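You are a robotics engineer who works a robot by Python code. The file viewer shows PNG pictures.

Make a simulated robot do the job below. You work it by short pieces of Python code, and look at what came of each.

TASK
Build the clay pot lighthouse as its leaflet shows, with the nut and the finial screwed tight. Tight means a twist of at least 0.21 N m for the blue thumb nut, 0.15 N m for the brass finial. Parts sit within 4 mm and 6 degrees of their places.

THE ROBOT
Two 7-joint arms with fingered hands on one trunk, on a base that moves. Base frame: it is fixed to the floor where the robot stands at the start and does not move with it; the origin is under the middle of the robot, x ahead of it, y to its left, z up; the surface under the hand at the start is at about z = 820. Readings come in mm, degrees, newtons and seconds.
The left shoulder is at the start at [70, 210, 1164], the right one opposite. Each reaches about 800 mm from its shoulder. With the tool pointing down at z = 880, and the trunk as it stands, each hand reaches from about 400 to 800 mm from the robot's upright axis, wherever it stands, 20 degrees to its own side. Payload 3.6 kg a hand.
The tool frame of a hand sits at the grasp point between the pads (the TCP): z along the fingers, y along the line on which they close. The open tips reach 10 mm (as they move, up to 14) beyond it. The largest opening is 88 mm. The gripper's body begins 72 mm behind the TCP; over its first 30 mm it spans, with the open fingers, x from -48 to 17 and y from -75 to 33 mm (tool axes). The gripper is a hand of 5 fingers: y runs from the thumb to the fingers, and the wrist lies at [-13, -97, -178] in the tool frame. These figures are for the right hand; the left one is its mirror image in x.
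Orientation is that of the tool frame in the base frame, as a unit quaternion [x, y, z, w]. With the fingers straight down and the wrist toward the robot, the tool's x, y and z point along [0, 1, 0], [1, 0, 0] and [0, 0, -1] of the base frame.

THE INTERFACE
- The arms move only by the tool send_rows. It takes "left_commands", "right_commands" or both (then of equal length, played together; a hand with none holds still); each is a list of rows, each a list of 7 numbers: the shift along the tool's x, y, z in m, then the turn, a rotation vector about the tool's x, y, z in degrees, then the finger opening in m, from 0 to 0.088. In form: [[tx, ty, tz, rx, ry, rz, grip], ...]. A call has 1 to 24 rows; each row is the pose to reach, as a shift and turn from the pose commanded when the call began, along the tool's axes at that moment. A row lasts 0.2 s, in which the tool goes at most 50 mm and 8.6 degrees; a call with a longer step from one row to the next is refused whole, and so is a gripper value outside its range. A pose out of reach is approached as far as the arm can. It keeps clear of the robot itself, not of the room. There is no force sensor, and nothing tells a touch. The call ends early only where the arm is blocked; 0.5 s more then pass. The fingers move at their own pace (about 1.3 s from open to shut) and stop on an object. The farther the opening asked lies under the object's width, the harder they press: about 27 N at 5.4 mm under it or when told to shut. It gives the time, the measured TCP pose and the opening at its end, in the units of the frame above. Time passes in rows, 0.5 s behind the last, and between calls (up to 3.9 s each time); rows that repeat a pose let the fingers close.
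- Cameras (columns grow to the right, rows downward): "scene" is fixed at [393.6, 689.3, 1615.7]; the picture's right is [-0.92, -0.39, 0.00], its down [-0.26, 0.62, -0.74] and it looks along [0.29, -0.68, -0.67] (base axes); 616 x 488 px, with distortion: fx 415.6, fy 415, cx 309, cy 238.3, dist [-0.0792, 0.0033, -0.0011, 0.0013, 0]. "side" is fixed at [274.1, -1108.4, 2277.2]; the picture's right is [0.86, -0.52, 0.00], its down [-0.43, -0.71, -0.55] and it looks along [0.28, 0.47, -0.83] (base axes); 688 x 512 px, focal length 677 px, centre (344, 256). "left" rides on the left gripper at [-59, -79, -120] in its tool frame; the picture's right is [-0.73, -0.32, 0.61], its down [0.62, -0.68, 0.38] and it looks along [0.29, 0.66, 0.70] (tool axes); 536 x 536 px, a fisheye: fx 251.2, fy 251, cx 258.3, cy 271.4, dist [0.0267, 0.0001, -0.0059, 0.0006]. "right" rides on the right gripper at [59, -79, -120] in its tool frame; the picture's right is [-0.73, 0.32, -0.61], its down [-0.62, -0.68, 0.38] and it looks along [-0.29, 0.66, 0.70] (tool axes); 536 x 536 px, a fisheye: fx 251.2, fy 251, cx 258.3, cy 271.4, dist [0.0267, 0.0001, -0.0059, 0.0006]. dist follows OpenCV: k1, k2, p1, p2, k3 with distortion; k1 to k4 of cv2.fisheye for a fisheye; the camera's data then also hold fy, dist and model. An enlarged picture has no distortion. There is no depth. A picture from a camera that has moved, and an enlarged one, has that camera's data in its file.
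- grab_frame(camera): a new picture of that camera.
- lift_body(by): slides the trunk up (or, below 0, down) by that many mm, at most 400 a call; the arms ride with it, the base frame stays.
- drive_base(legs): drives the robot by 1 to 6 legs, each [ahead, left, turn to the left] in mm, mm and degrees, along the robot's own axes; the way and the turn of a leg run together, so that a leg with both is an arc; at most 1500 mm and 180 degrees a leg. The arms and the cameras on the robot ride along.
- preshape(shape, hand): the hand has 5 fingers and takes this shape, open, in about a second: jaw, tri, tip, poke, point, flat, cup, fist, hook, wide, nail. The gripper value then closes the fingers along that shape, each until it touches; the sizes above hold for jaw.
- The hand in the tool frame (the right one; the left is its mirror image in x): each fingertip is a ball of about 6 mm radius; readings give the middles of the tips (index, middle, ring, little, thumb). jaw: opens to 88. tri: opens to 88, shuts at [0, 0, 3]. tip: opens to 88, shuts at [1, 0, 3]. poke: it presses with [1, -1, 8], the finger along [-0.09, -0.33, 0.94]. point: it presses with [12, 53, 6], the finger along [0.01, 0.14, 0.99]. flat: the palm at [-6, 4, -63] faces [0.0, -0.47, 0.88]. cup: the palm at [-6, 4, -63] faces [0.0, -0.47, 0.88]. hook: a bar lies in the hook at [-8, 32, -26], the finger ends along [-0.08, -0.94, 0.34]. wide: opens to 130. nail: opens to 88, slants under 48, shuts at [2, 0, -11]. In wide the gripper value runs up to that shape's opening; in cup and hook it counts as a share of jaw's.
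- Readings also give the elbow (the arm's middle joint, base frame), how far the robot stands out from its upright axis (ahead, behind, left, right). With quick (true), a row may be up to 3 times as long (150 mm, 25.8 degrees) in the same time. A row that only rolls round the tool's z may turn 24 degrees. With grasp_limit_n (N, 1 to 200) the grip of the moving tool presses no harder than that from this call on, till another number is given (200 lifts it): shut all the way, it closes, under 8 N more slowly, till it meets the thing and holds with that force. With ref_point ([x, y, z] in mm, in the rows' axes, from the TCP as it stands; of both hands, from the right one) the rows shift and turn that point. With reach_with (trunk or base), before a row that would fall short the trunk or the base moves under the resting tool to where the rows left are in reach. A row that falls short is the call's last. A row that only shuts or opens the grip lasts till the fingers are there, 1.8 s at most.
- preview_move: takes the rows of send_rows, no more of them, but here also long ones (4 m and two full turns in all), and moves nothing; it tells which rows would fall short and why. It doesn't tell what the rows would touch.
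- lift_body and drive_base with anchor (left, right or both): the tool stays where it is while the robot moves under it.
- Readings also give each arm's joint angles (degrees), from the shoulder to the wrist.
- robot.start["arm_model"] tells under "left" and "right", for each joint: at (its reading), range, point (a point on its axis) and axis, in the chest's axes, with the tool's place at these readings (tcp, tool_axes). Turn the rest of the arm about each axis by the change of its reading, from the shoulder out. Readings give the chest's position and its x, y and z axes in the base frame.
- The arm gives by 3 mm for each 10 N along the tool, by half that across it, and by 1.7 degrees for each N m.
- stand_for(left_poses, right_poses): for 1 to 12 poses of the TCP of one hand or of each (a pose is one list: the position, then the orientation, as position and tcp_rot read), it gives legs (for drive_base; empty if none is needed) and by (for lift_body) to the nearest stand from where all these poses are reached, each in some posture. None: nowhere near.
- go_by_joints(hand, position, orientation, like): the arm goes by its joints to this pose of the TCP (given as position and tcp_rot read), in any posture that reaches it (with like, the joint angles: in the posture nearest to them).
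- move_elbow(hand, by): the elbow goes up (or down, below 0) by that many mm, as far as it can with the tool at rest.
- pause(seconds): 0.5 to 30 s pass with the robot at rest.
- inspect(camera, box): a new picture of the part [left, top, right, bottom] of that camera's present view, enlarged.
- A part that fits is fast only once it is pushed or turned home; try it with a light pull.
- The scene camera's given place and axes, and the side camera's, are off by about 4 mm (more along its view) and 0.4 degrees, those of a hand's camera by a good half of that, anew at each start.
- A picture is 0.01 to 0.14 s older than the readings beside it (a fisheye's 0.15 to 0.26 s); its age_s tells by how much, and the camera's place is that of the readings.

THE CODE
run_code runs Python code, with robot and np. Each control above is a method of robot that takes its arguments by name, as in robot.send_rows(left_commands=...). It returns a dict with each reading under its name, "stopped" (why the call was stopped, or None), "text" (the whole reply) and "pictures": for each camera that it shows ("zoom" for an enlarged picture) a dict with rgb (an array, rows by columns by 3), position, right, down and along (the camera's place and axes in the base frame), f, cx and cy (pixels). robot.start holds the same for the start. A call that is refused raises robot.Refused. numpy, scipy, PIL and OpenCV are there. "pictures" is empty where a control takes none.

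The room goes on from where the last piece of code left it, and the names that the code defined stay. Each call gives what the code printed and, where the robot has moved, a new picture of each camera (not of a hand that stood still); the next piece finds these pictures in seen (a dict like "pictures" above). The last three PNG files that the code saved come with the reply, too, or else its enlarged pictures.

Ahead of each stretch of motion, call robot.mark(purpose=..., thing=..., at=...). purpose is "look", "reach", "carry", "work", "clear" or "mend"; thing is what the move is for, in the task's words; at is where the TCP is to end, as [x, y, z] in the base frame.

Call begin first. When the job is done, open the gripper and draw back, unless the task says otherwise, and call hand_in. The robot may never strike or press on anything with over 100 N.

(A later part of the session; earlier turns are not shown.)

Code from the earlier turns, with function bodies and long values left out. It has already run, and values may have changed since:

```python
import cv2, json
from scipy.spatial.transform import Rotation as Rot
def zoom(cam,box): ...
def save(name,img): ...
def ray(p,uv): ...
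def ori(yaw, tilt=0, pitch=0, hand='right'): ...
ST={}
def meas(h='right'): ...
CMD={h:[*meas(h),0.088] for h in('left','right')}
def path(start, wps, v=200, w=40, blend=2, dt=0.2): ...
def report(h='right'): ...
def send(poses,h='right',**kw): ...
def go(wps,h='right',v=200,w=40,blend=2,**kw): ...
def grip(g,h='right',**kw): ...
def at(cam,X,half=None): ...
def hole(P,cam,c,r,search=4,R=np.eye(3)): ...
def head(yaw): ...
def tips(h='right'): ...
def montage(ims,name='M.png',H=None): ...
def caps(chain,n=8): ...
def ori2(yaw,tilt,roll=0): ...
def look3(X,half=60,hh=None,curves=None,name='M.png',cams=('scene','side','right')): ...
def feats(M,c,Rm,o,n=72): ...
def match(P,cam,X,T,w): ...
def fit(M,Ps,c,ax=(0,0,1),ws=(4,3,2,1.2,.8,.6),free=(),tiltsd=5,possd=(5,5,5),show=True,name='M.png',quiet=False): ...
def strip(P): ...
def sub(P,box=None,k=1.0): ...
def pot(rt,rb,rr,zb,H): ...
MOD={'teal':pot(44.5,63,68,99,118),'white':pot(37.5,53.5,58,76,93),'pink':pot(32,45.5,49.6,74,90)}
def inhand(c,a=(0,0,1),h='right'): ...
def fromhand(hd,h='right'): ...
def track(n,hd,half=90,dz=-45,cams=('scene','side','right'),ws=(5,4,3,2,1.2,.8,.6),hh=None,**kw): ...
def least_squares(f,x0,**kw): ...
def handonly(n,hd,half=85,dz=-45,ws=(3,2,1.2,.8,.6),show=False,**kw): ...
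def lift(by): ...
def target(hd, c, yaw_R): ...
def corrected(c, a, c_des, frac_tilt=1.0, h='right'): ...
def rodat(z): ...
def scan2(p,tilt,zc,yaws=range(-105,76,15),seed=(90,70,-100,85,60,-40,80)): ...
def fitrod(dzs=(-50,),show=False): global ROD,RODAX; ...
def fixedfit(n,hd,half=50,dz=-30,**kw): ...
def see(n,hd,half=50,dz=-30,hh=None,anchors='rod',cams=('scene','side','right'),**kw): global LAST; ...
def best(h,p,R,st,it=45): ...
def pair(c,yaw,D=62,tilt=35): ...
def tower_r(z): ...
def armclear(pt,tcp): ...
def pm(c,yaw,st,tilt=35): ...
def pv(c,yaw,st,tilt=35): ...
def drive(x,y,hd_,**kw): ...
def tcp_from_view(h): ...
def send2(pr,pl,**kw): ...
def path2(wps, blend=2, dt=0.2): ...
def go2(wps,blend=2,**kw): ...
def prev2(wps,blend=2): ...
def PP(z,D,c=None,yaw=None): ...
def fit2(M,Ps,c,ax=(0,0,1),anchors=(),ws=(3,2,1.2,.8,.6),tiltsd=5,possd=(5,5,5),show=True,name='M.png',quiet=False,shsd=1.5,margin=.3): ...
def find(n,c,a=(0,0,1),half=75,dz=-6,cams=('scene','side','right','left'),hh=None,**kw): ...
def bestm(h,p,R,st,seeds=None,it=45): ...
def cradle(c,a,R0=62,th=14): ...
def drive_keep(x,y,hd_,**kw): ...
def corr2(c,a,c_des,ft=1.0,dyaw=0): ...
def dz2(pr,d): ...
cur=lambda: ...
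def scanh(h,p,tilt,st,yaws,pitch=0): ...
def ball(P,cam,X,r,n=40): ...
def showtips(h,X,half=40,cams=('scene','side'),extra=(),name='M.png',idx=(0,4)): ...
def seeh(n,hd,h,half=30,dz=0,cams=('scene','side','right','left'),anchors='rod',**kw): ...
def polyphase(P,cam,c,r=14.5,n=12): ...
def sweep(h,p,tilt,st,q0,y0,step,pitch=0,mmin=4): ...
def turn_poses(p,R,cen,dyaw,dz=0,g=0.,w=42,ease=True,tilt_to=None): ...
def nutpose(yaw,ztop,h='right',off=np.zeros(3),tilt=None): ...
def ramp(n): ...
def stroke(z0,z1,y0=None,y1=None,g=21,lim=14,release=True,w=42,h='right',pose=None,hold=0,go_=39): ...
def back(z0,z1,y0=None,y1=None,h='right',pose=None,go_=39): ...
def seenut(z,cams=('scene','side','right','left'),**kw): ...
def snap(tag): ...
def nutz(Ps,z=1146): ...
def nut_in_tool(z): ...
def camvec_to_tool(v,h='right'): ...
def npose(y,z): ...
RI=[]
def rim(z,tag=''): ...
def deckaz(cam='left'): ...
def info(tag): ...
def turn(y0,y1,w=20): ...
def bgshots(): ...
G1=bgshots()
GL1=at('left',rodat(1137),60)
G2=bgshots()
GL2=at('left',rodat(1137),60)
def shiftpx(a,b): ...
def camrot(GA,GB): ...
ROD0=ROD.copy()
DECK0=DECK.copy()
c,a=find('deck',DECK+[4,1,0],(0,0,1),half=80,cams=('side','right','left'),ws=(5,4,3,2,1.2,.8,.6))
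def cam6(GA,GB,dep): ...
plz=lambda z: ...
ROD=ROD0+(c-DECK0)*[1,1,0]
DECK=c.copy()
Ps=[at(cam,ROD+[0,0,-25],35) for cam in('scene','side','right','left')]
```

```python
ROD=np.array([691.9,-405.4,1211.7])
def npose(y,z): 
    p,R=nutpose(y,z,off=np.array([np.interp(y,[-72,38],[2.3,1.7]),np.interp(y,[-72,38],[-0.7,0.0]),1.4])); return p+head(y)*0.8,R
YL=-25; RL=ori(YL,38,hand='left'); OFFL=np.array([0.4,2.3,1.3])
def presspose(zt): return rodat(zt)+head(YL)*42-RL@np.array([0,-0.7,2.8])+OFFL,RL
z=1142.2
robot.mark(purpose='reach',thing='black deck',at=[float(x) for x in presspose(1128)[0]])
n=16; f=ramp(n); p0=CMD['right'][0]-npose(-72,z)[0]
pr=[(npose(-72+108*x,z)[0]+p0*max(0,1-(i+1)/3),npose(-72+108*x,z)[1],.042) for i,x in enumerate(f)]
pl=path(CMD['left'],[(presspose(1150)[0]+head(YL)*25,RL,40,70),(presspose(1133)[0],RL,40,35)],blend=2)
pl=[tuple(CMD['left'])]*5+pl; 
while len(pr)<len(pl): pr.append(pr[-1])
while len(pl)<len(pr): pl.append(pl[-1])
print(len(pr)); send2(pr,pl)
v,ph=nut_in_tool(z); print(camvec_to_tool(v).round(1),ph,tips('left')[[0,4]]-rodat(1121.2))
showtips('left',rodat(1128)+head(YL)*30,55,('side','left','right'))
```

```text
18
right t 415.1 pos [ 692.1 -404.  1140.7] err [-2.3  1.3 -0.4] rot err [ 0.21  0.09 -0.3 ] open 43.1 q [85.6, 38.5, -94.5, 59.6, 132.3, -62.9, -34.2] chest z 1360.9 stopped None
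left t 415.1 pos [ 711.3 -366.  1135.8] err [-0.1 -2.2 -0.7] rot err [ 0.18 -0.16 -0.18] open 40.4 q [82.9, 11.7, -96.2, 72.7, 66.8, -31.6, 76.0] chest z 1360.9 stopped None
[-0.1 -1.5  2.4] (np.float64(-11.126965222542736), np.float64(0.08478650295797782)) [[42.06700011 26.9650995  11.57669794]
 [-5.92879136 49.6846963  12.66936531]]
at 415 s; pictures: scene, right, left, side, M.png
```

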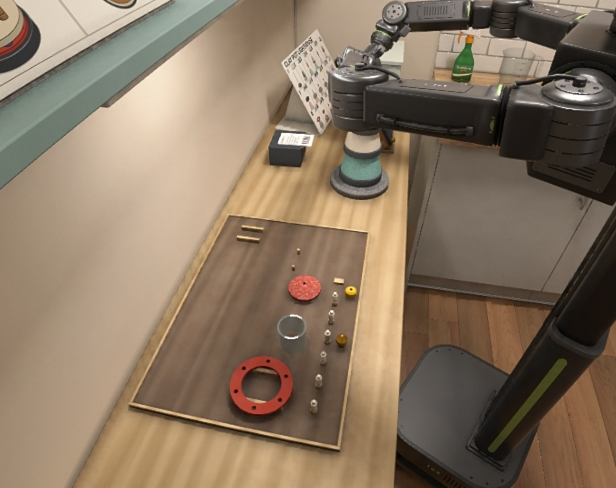

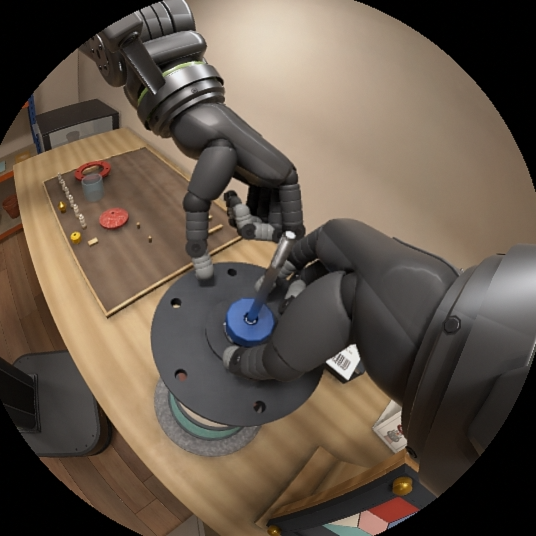

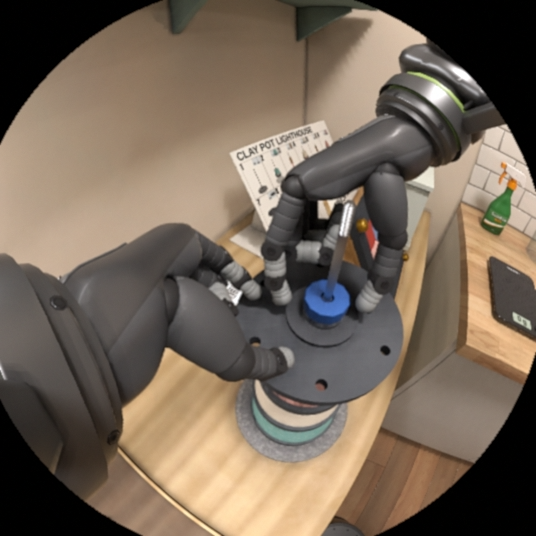

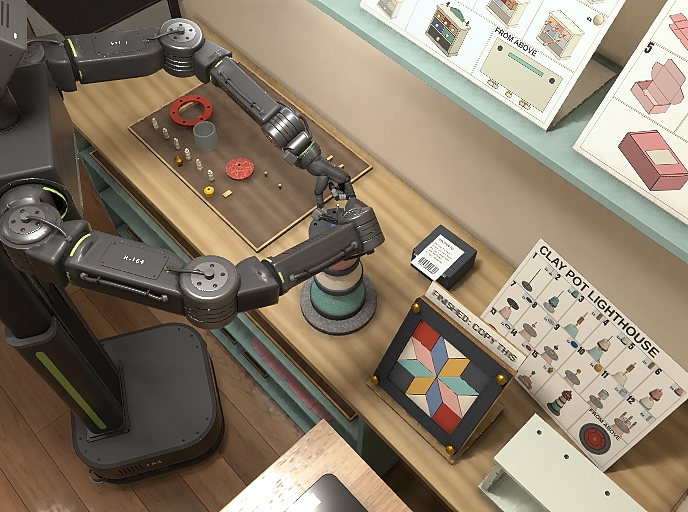

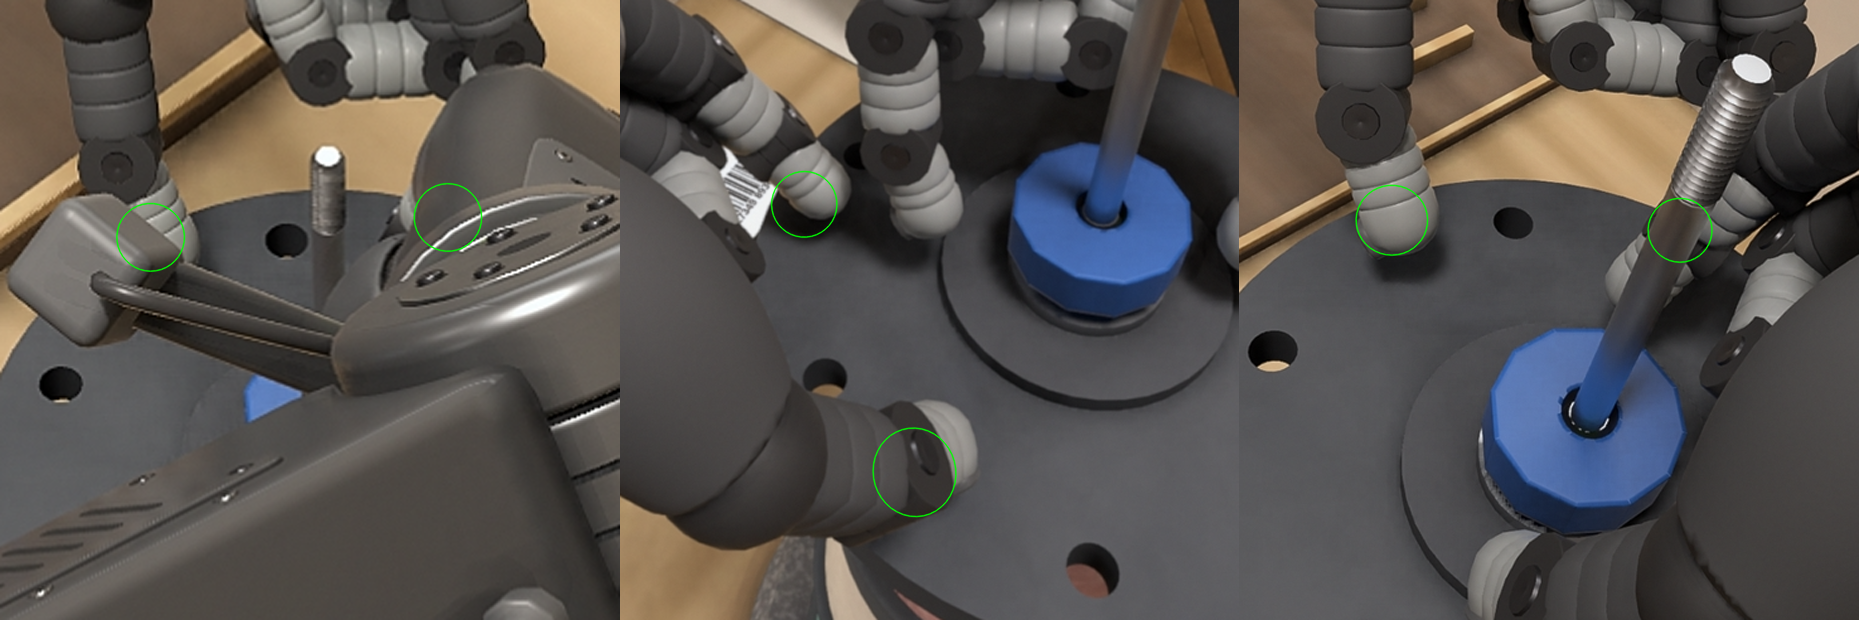

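```python
robot.mark(purpose='work',thing='blue thumb nut',at=[float(x) for x in npose(0,z)[0]])
print(ST['left_fingertips'])
pl0=CMD['left'][0].copy(); n=7
send2([(CMD['right'][0],CMD['right'][1],g) for g in (.042,.042,.036,.028,0,0,0,0,0)],[(pl0+[0,0,-d],RL,.04) for d in (2,5,7.5,9.5,11,11.5,11.5,11.5,11.5)],grasp_limit_n=200)
print(ST['left_fingertips'],tips('left')[[0,4]]-rodat(1121.2))
def deckaz(cam='left'):
    P=at(cam,rodat(1121),75); out=[]
    cd,_,_=fit(MOD['deck'],[P],DECK,possd=(3,3,.01),tiltsd=.01,ws=(3,2,1.2,.8,.6),show=False,quiet=True)
    for k in range(6):
        az=np.radians(DAZ+60*k); uv,X,r_,e=hole(P,cam,cd+[50.9*np.cos(az),50.9*np.sin(az),-3.95],3.8,search=6); d=X-cd
        if e<.12 and abs(r_-3.8)<.3: out.append(round((np.degrees(np.arctan2(d[1],d[0]))-60*k+180)%360-180,1))
    return out
DAZ=8
info('grip')
turn(36,6,w=35); info('y6')
montage(RI[-2:],H=600)
```

```text
[[0.6, 25.8, 3.4], [6.5, -3.0, -38.7], [21.2, -5.6, -45.8], [30.0, -6.3, -52.3], [0.0, -27.3, 2.4]]
right t 417.5 pos [ 692.3 -405.1 1140.4] err [-2.1  0.2 -0.7] rot err [ 0.07 -0.09 -0.52] open 9.5 q [85.6, 38.6, -94.5, 59.5, 132.1, -62.7, -34.2] chest z 1360.3 stopped None
left t 417.5 pos [ 713.5 -364.2 1126.6] err [ 2.1 -0.4  1.6] rot err [-0.25 -0.56 -0.1 ] open 40.0 q [81.8, 11.8, -96.2, 72.4, 65.0, -30.7, 76.7] chest z 1360.3 stopped None
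[[0.2, 24.6, 3.4], [6.5, -3.0, -38.7], [21.2, -5.6, -45.8], [30.0, -6.3, -52.3], [-0.4, -26.3, 2.1]] [[43.08294648 29.00146093  2.8625495 ]
 [-2.88407716 50.89159548  3.70797671]]
   tips [0.2, 11.9, 4.3] [2.0, -16.2, 2.6] phase -12.7 deck [5.5 5.7 5.  4.3 4.1 4.6]
right t 420.5 pos [ 690.5 -403.3 1141.7] err [-4.   2.6  0.6] rot err [-0.05 -0.18 -0.31] open 7.3 q [95.9, 48.8, -110.2, 84.8, 114.8, -33.3, 10.1] chest z 1360.4 stopped None
   tips [1.5, 11.6, 4.0] [-10.9, -13.0, 1.5] phase -13.6 deck [6.5 6.8 5.8 4.8 4.7 5.3]
at 421 s; pictures: scene, right, left, side, M.png
```

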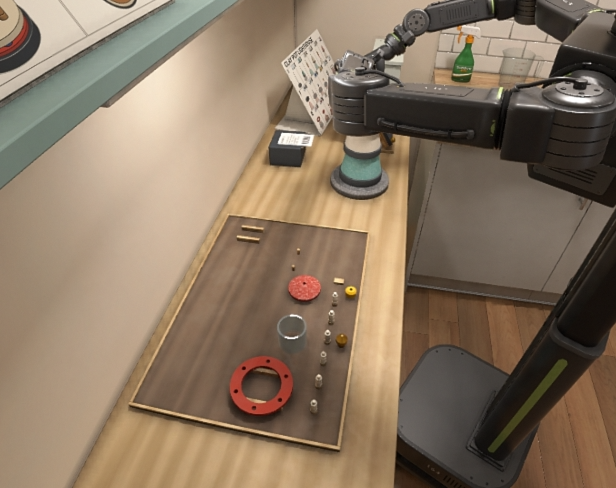

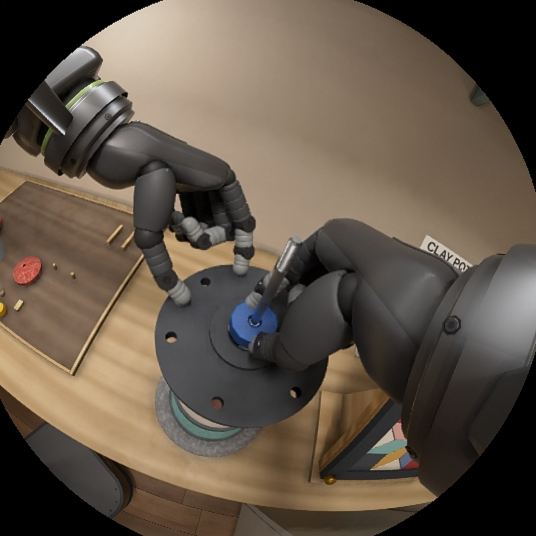

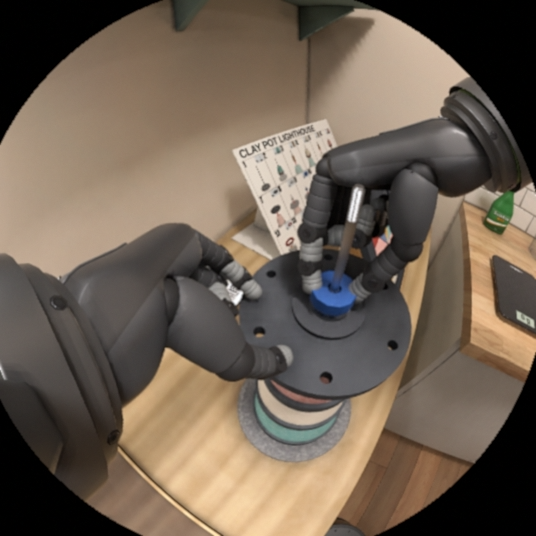

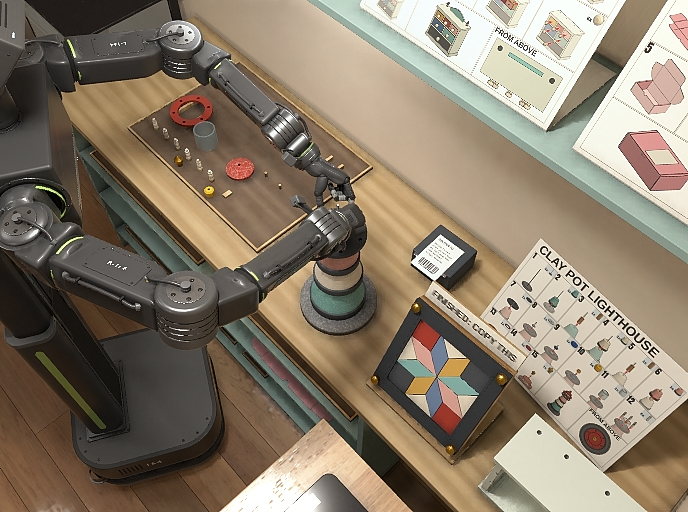

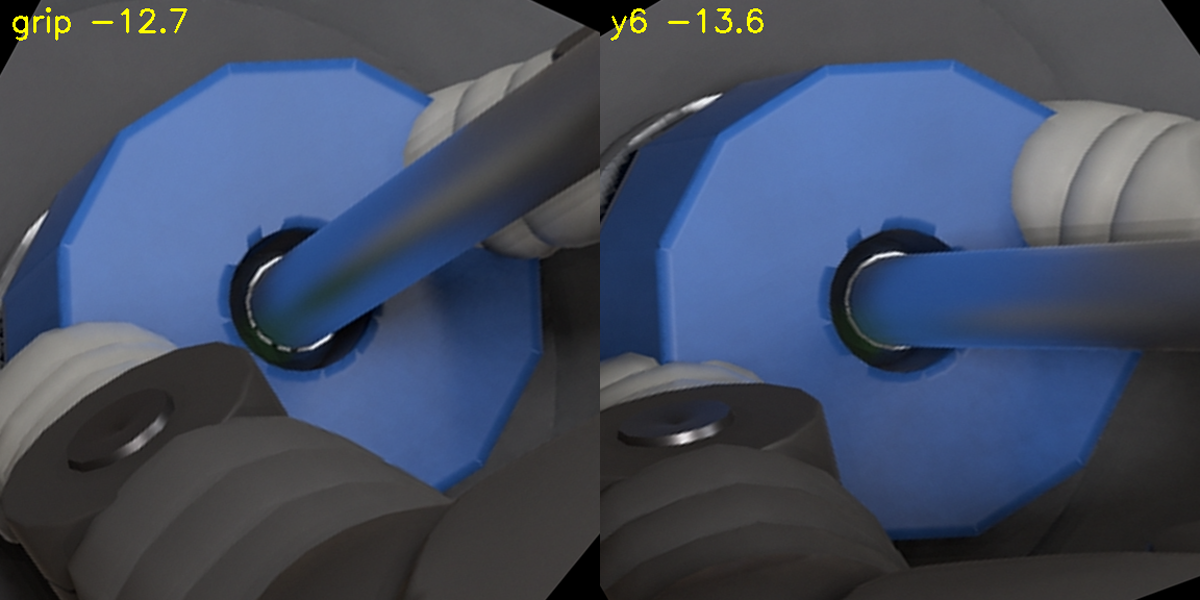

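```python
P=at('left',rodat(1140),40); Q=at('right',rodat(1140),40); S=at('side',rodat(1140),40)
montage([P['rgb'],Q['rgb']],H=900,name='S.png')
print(ST['right_fingertips'],ST['right_opening']); print(tips('right')[[0,4]]-rodat(1142.2))
G1=[zoom('right',b) for b in ([20,190,140,310],[420,200,500,280],[10,400,130,500],[200,440,320,530])]
montage([g['rgb'] for g in G1],H=470)
```

```text
[[1.5, 11.6, 4.0], [-6.7, -1.1, -49.2], [-20.7, -4.8, -54.7], [-31.7, -5.3, -59.2], [-10.9, -13.0, 1.5]] 7.3
[[  9.85007432   6.28240044  -3.45860684]
 [-13.40023865  -8.39301139  -6.49591397]]
at 427 s; pictures: S.png, M.png
```

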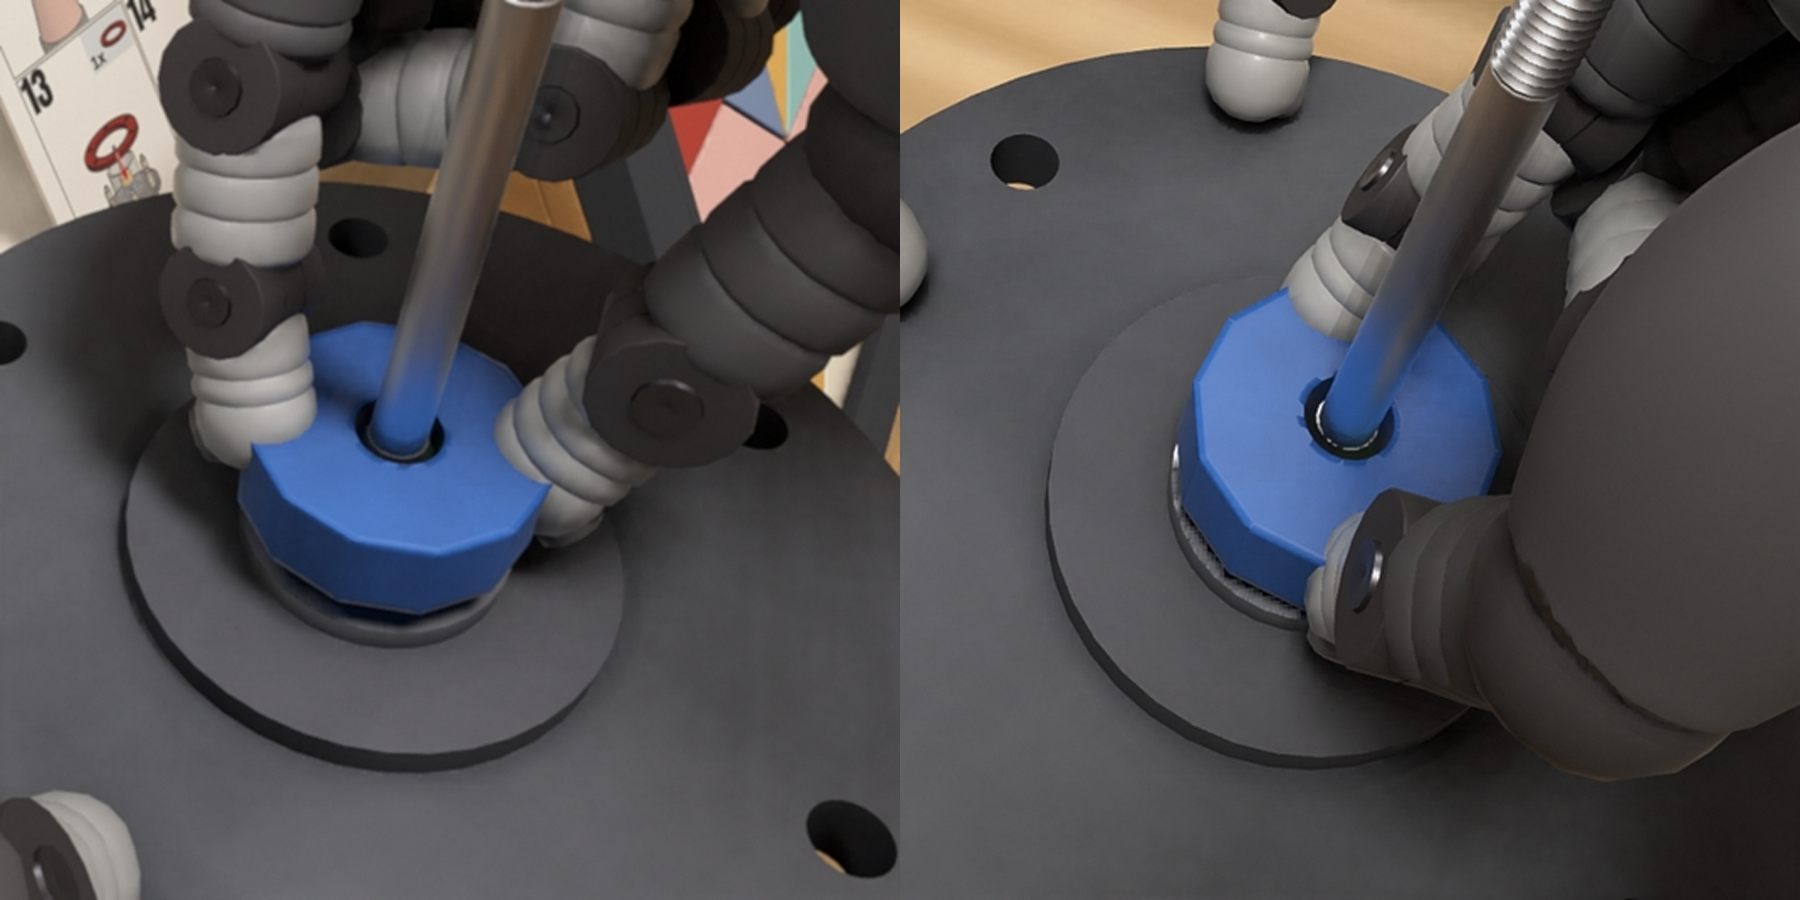

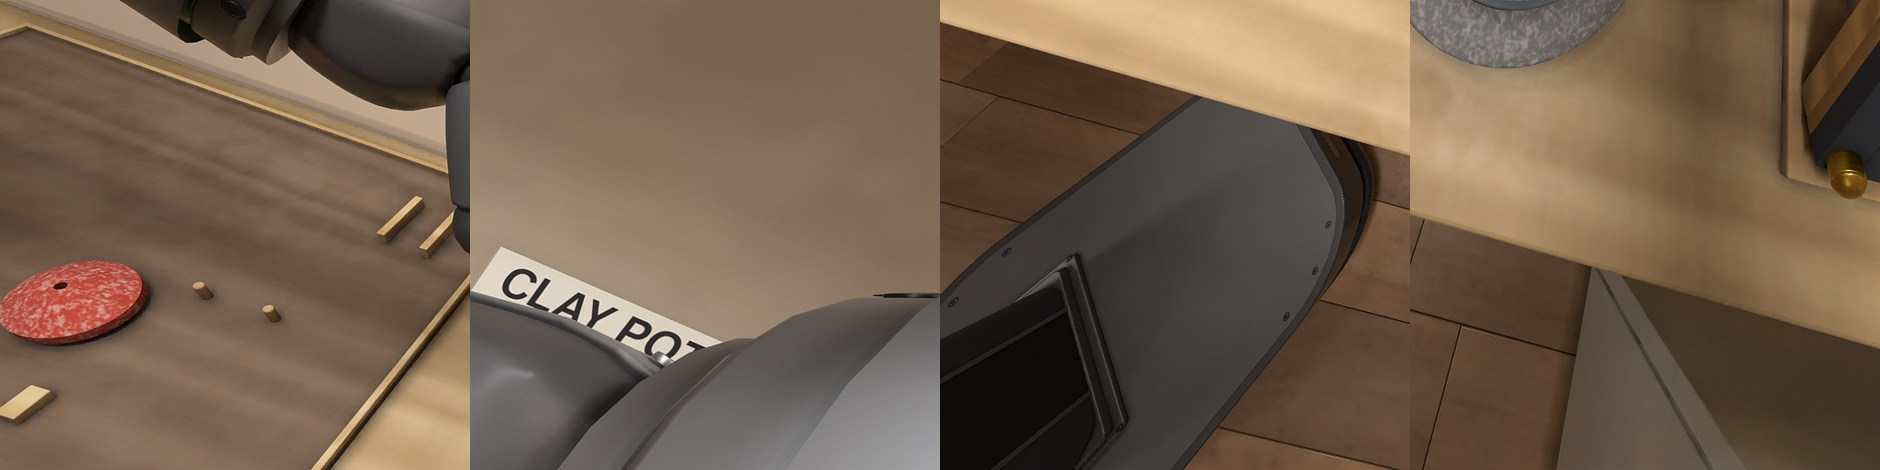

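```python
BX=[[0,235,90,325],[125,462,205,522],[424,228,470,258],[325,425,400,490],[15,400,95,470]]
G1=[zoom('right',b) for b in BX]; ph1=rim(z,'held'); d1=deckaz(); q1=np.array(ST['right_joint angles']); e1=meas('right')
robot.mark(purpose='clear',thing='blue thumb nut',at=[float(x) for x in CMD['right'][0]])
grip(42)
G2=[zoom('right',b) for b in BX]; print(ph1,np.round(d1,1)); info('free')
def dep_frame(o,v): return np.linalg.norm(np.array([700,-590,1000])-o)
print(cam6(G1,G2,[plz(835),plz(0),560,dep_frame,plz(280)]))
print(np.array(ST['right_joint angles'])-q1)
montage([g['rgb'] for g in G2],H=380,name='S.png'); montage(RI[-2:],H=500)
```

```text
right t 434.7 pos [ 692.6 -405.4 1138.9] err [-1.9  0.5 -2.2] rot err [ 0.1  -0.05 -0.12] open 40.7 q [95.4, 48.7, -109.7, 84.0, 115.5, -34.0, 9.0] chest z 1359.3 stopped None
-13.669358419158387 [6.6 6.6 5.5 4.5 4.5 5.5]
   tips [-0.5, 25.8, 3.9] [-0.9, -28.5, 3.5] phase -12.1 deck [5.1 5.1 4.4 4.1 4.8]
(array([0.094, 0.171, 0.161]), array([ 0.65, -2.18, -1.35]), np.float64(0.0092))
[-0.5 -0.1  0.5 -0.8  0.7 -0.7 -1.1]
at 436 s; pictures: scene, right, side, S.png, M.png
```

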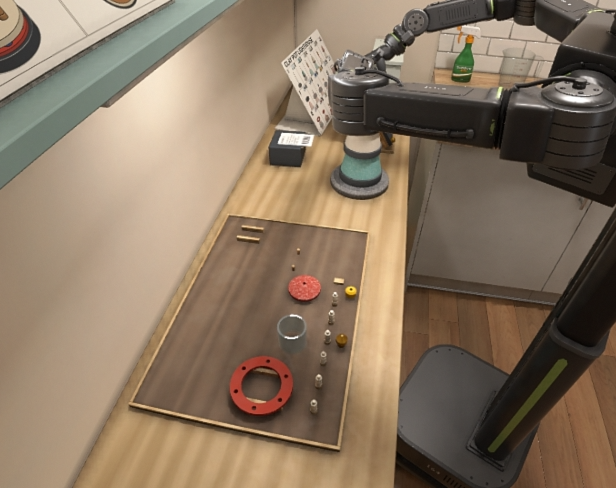

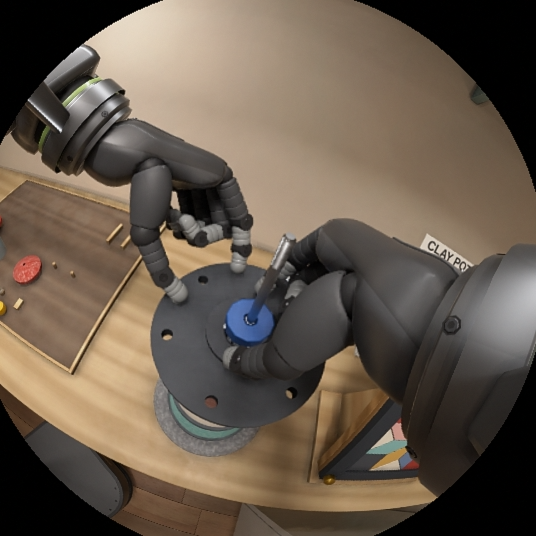

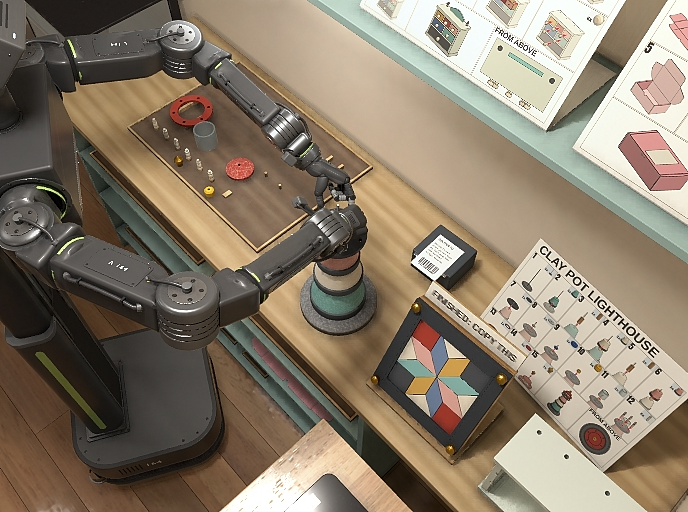

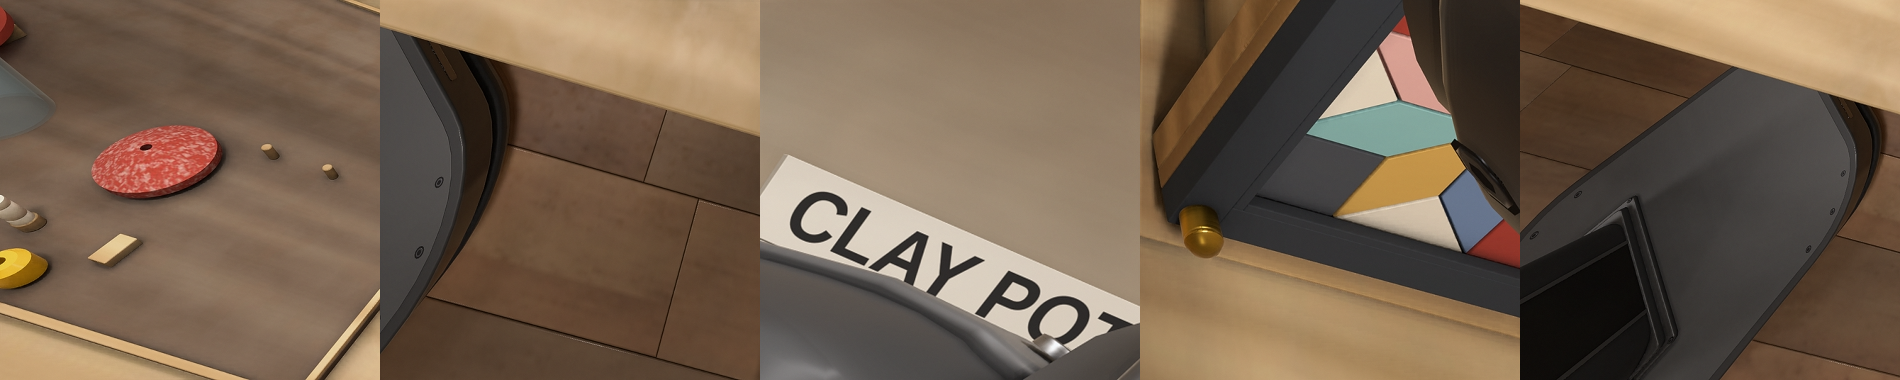

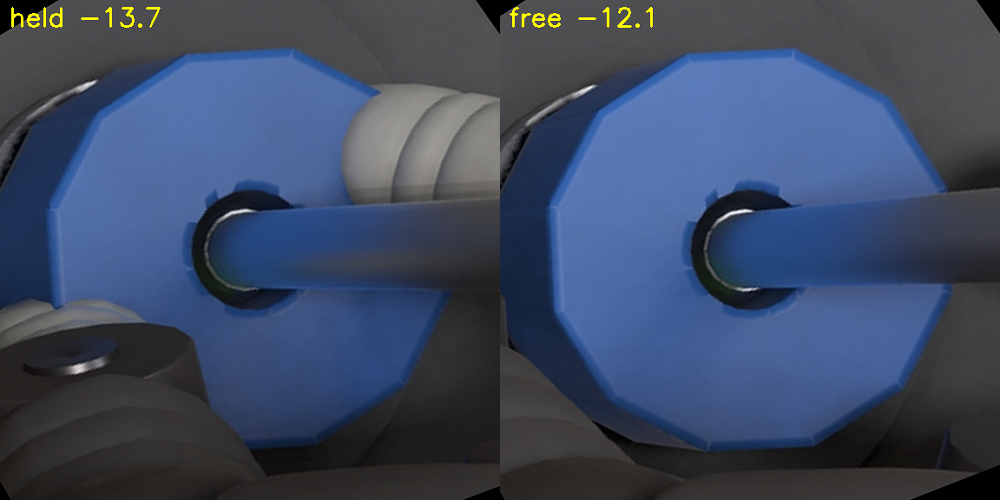

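```python
v,ph=nut_in_tool(z); vt=camvec_to_tool(v); print(vt.round(1),ph)
c,a=find('deck',DECK,(0,0,1),half=80,cams=('side','right','left'),show=False); print(c-DECK)
report('left'); print(ST['left_fingertips'])
P=at('left',rodat(1140),40); Q=at('right',rodat(1140),40); montage([P['rgb'],Q['rgb']],H=700,name='S.png'); save('M.png',Q['rgb'][:50,:50])
```

```text
[-0.6 -1.5  3.1] (np.float64(-11.88589320045972), np.float64(0.08617091015395262))
fit [ 691.42 -405.8  1125.35] tilt [-0.07  0.07] camshift [-0.1  0.   0.3  0.2  0.2  1.7] inl [('si', 96, 186), ('ri', 129, 184), ('le', 160, 216)]
[-0.53192323 -0.70085746  0.10763786]
left t 434.7 pos [ 713.7 -364.  1127.8] err [ 2.3 -0.2  2.8] rot err [ 0.12 -0.41  0.07] open 40.0 q [82.1, 11.6, -96.2, 72.1, 66.1, -31.2, 75.9] chest z 1359.3 stopped None
[[0.2, 24.6, 3.4], [6.5, -3.0, -38.7], [21.2, -5.6, -45.8], [30.0, -6.3, -52.3], [-0.4, -26.3, 2.1]]
at 442 s; pictures: S.png, M.png
```

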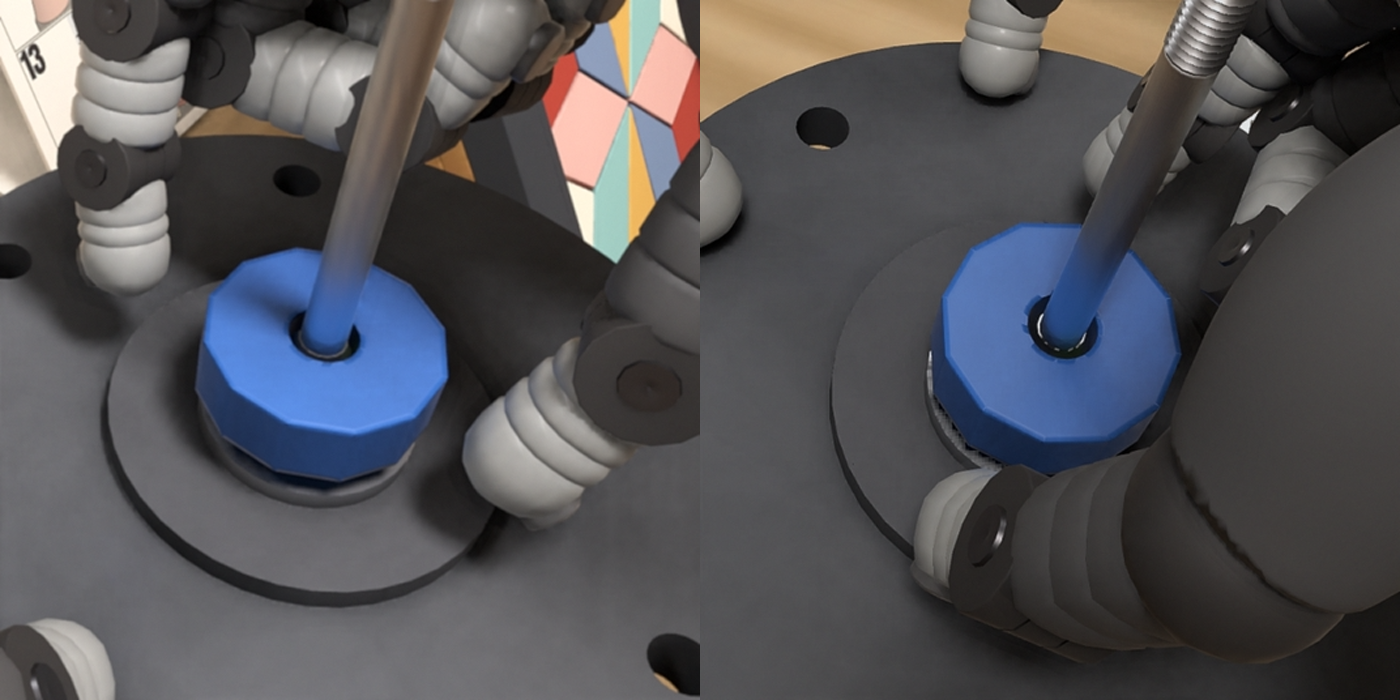

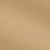

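```python
robot.mark(purpose='work',thing='blue thumb nut',at=[float(x) for x in CMD['right'][0]])
ROD=ROD+[-0.5,-0.4,0]; DECK=c.copy(); DAZ=4.7
p,R=npose(6,z)
send([(p,R,.042),(p,R,0.),(p,R,0.)],grasp_limit_n=17); info('grip')
turn(6,-8,w=20); info('y-8')
G0=robot.grab_frame(camera='right')['pictures']['right']
montage(RI[-2:],H=500)
```

```text
right t 443.9 pos [ 693.2 -407.7 1142. ] err [-0.8 -1.4  0.9] rot err [ 0.05 -0.12 -0.21] open 9.7 q [95.7, 48.8, -109.8, 84.1, 115.3, -34.0, 9.3] chest z 1359.4 stopped None
   tips [0.3, 13.2, 3.2] [0.7, -15.6, 2.1] phase -13.5 deck [5.3 5.5 5.  4.7 4.9]
right t 447.1 pos [ 692.3 -406.6 1141.5] err [-1.7 -0.   0.4] rot err [ 0.32  0.07 -0.29] open 7.3 q [105.0, 48.4, -122.9, 92.6, 94.0, -24.6, 45.5] chest z 1359.1 stopped None
   tips [1.1, 12.1, 5.2] [-4.0, -15.7, 3.3] phase -11.3 deck [5.7 5.7 4.7 4.1]
at 449 s; pictures: scene, right, side, M.png
```

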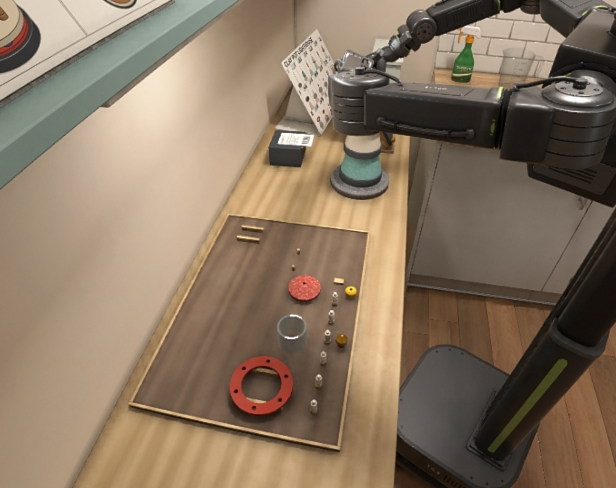

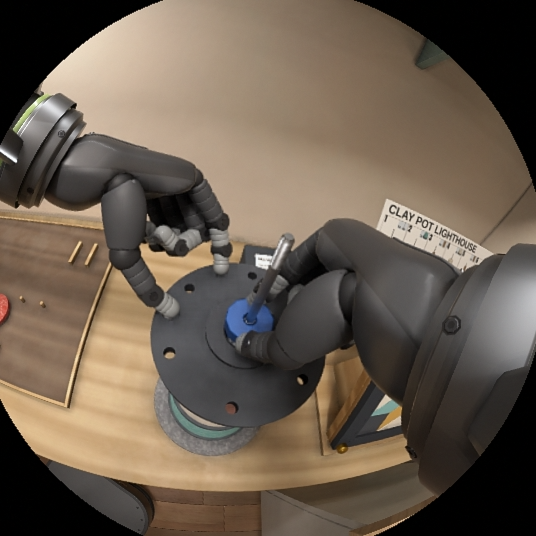

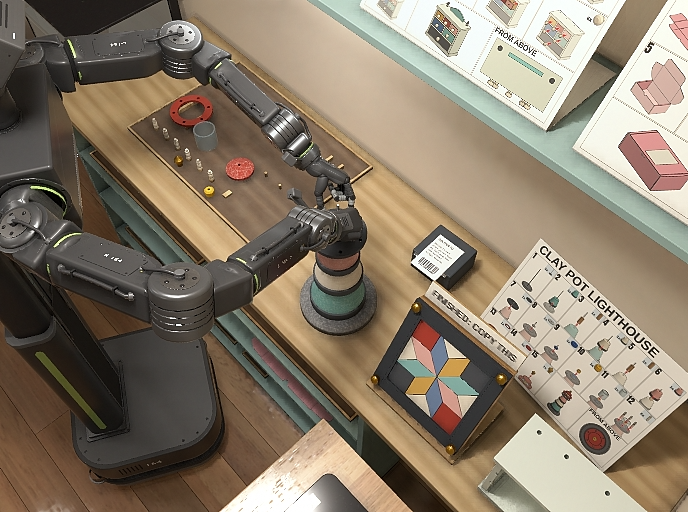

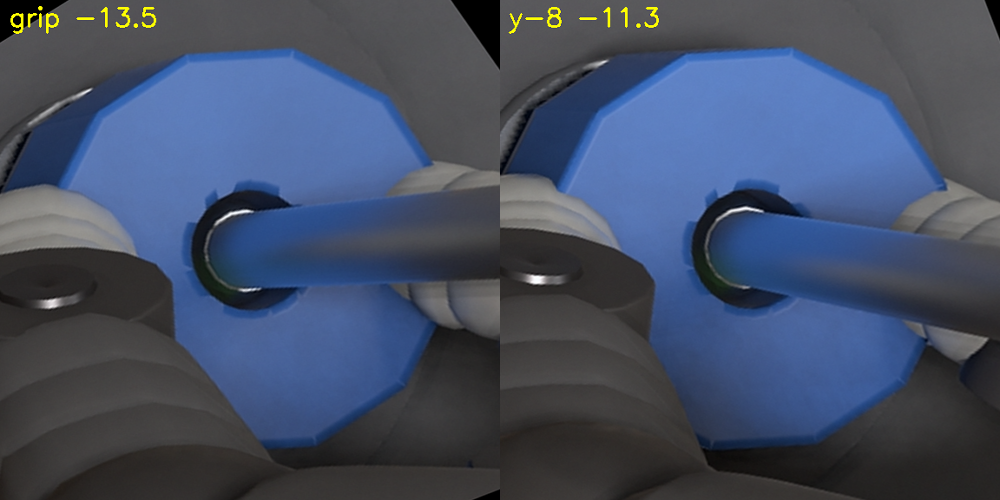

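```python
robot.mark(purpose='clear',thing='black deck',at=[float(x) for x in CMD['left'][0]+head(YL)*25+[0,0,25]])
pl0=CMD['left'][0].copy()
go([(pl0+[0,0,10],RL,40,20),(pl0+head(YL)*30+[0,0,28],RL,40,60)],'left'); report('right')
info('alone')
P=at('left',rodat(1140),40); Q=at('right',rodat(1140),40); montage([P['rgb'],Q['rgb']],H=700,name='S.png'); montage(RI[-2:],H=400)
```

```text
left t 450.7 pos [ 724.7 -338.1 1152.4] err [ 0.6 -1.5 -0.6] rot err [ 0.37 -0.12  0.05] open 40.0 q [84.5, 16.3, -95.4, 75.8, 70.7, -32.6, 72.2] chest z 1361.2 stopped None
right t 450.7 pos [ 693.4 -407.5 1140.5] err [-0.6 -0.9 -0.6] rot err [ 0.4   0.14 -0.27] open 7.2 q [104.7, 48.4, -123.0, 92.6, 94.0, -24.3, 45.5] chest z 1361.2 stopped None
   tips [1.6, 12.4, 4.7] [-4.0, -15.7, 3.3] phase -12.6 deck [6.  6.  5.6 5.4]
at 451 s; pictures: scene, left, side, S.png, M.png
```

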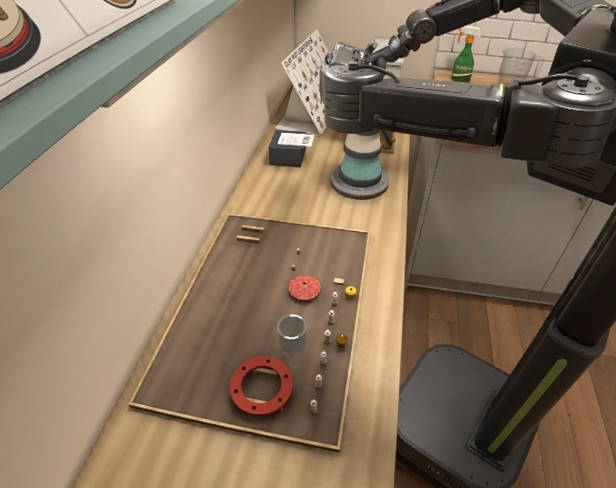

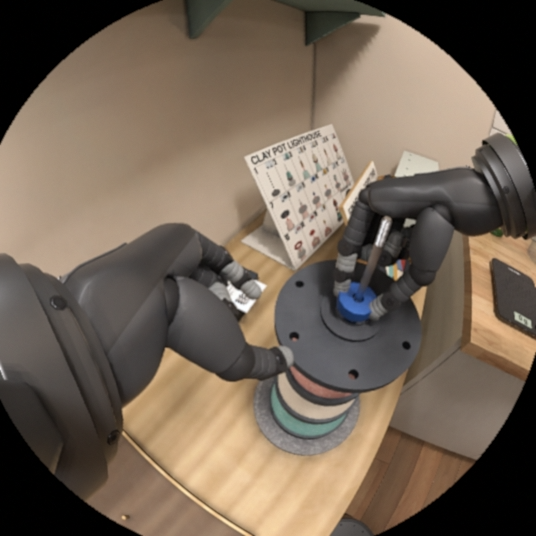

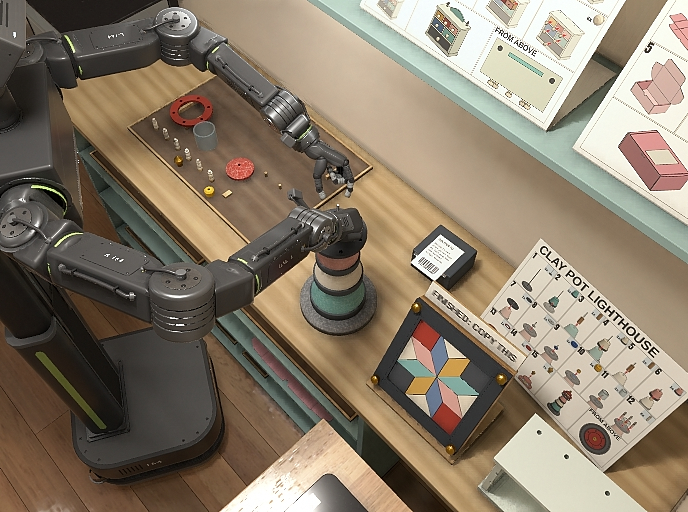

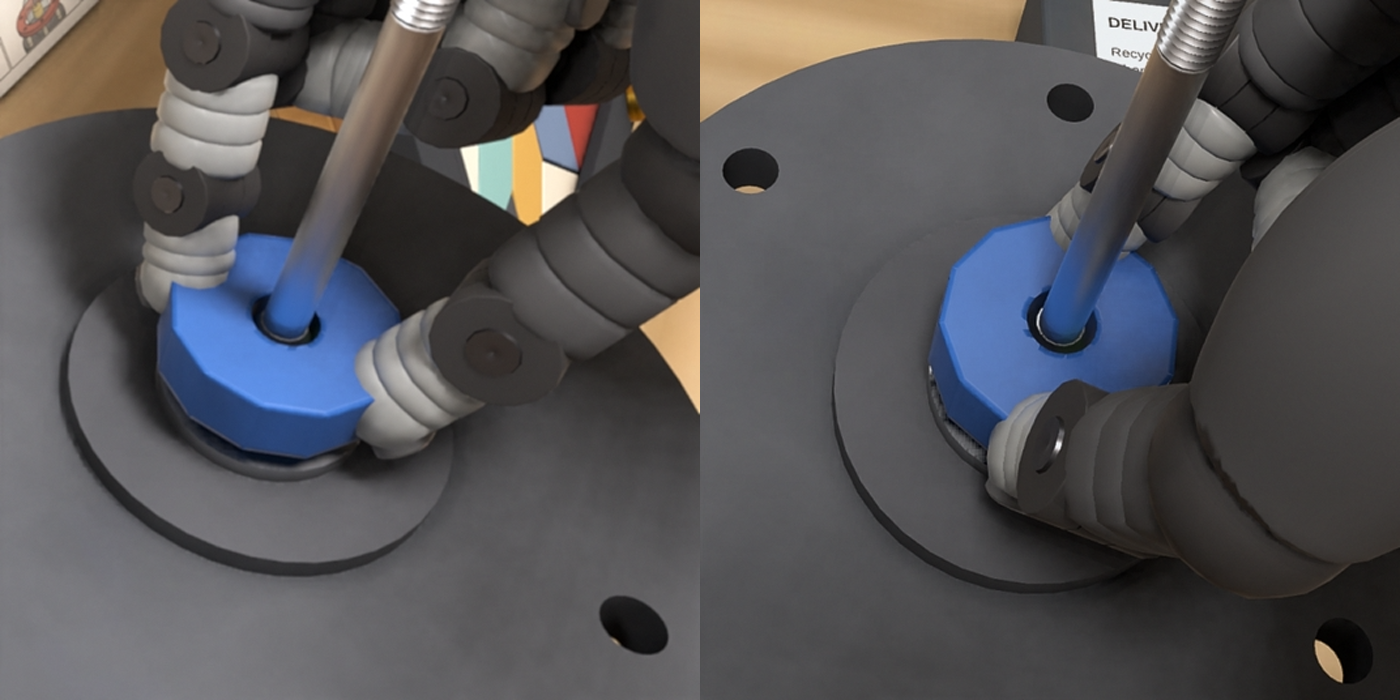

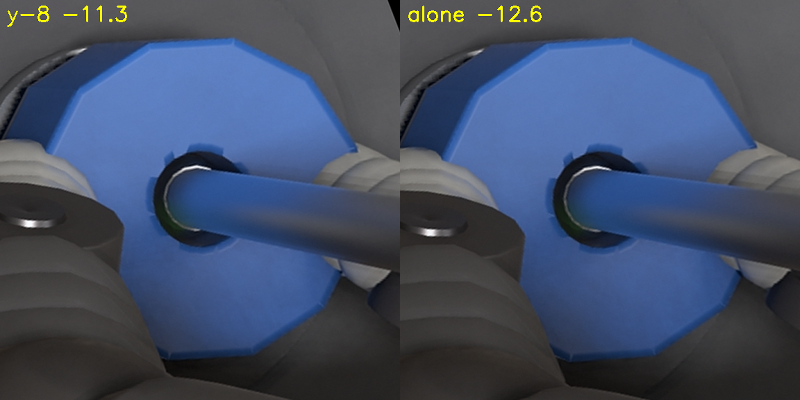

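```python
robot.mark(purpose='work',thing='blue thumb nut',at=[float(x) for x in npose(8,z)[0]])
grip(40)
back(z,z,y0=-8,y1=8,pose=npose,go_=40)
v,ph=nut_in_tool(z); print(camvec_to_tool(v).round(1),ph)
p,R=npose(8,z)
send([(p,R,0.),(p,R,0.)],grasp_limit_n=17); info('grip')
```

```text
right t 453.0 pos [ 692.8 -406.4 1140.1] err [-1.2  0.2 -1. ] rot err [ 0.48  0.18 -0.09] open 40.5 q [104.7, 48.3, -123.1, 92.8, 93.6, -24.2, 45.9] chest z 1361.2 stopped None
right t 454.1 pos [ 692.1 -406.4 1139.3] err [-1.9 -0.1 -1.8] rot err [ 0.06 -0.08 -0.13] open 40.5 q [93.5, 48.7, -107.3, 83.2, 116.5, -35.4, 5.6] chest z 1360.0 stopped None
[-0.1 -1.3  2. ] (np.float64(-10.100488193575503), np.float64(0.09038266073846497))
right t 455.9 pos [ 692.4 -405.9 1139.1] err [-1.6  0.4 -2. ] rot err [ 0.29  0.02 -0.11] open 20.4 q [93.6, 48.6, -107.4, 83.1, 116.5, -35.3, 5.9] chest z 1360.0 stopped None
   tips [-0.4, 16.1, 2.4] [-0.1, -19.4, 2.1] phase -10.2 deck [6.2 6.3 5.6 5.1 5.6]
at 456 s; pictures: scene, right, side, 946_zoom.png, 949_zoom.png, 951_zoom.png
```

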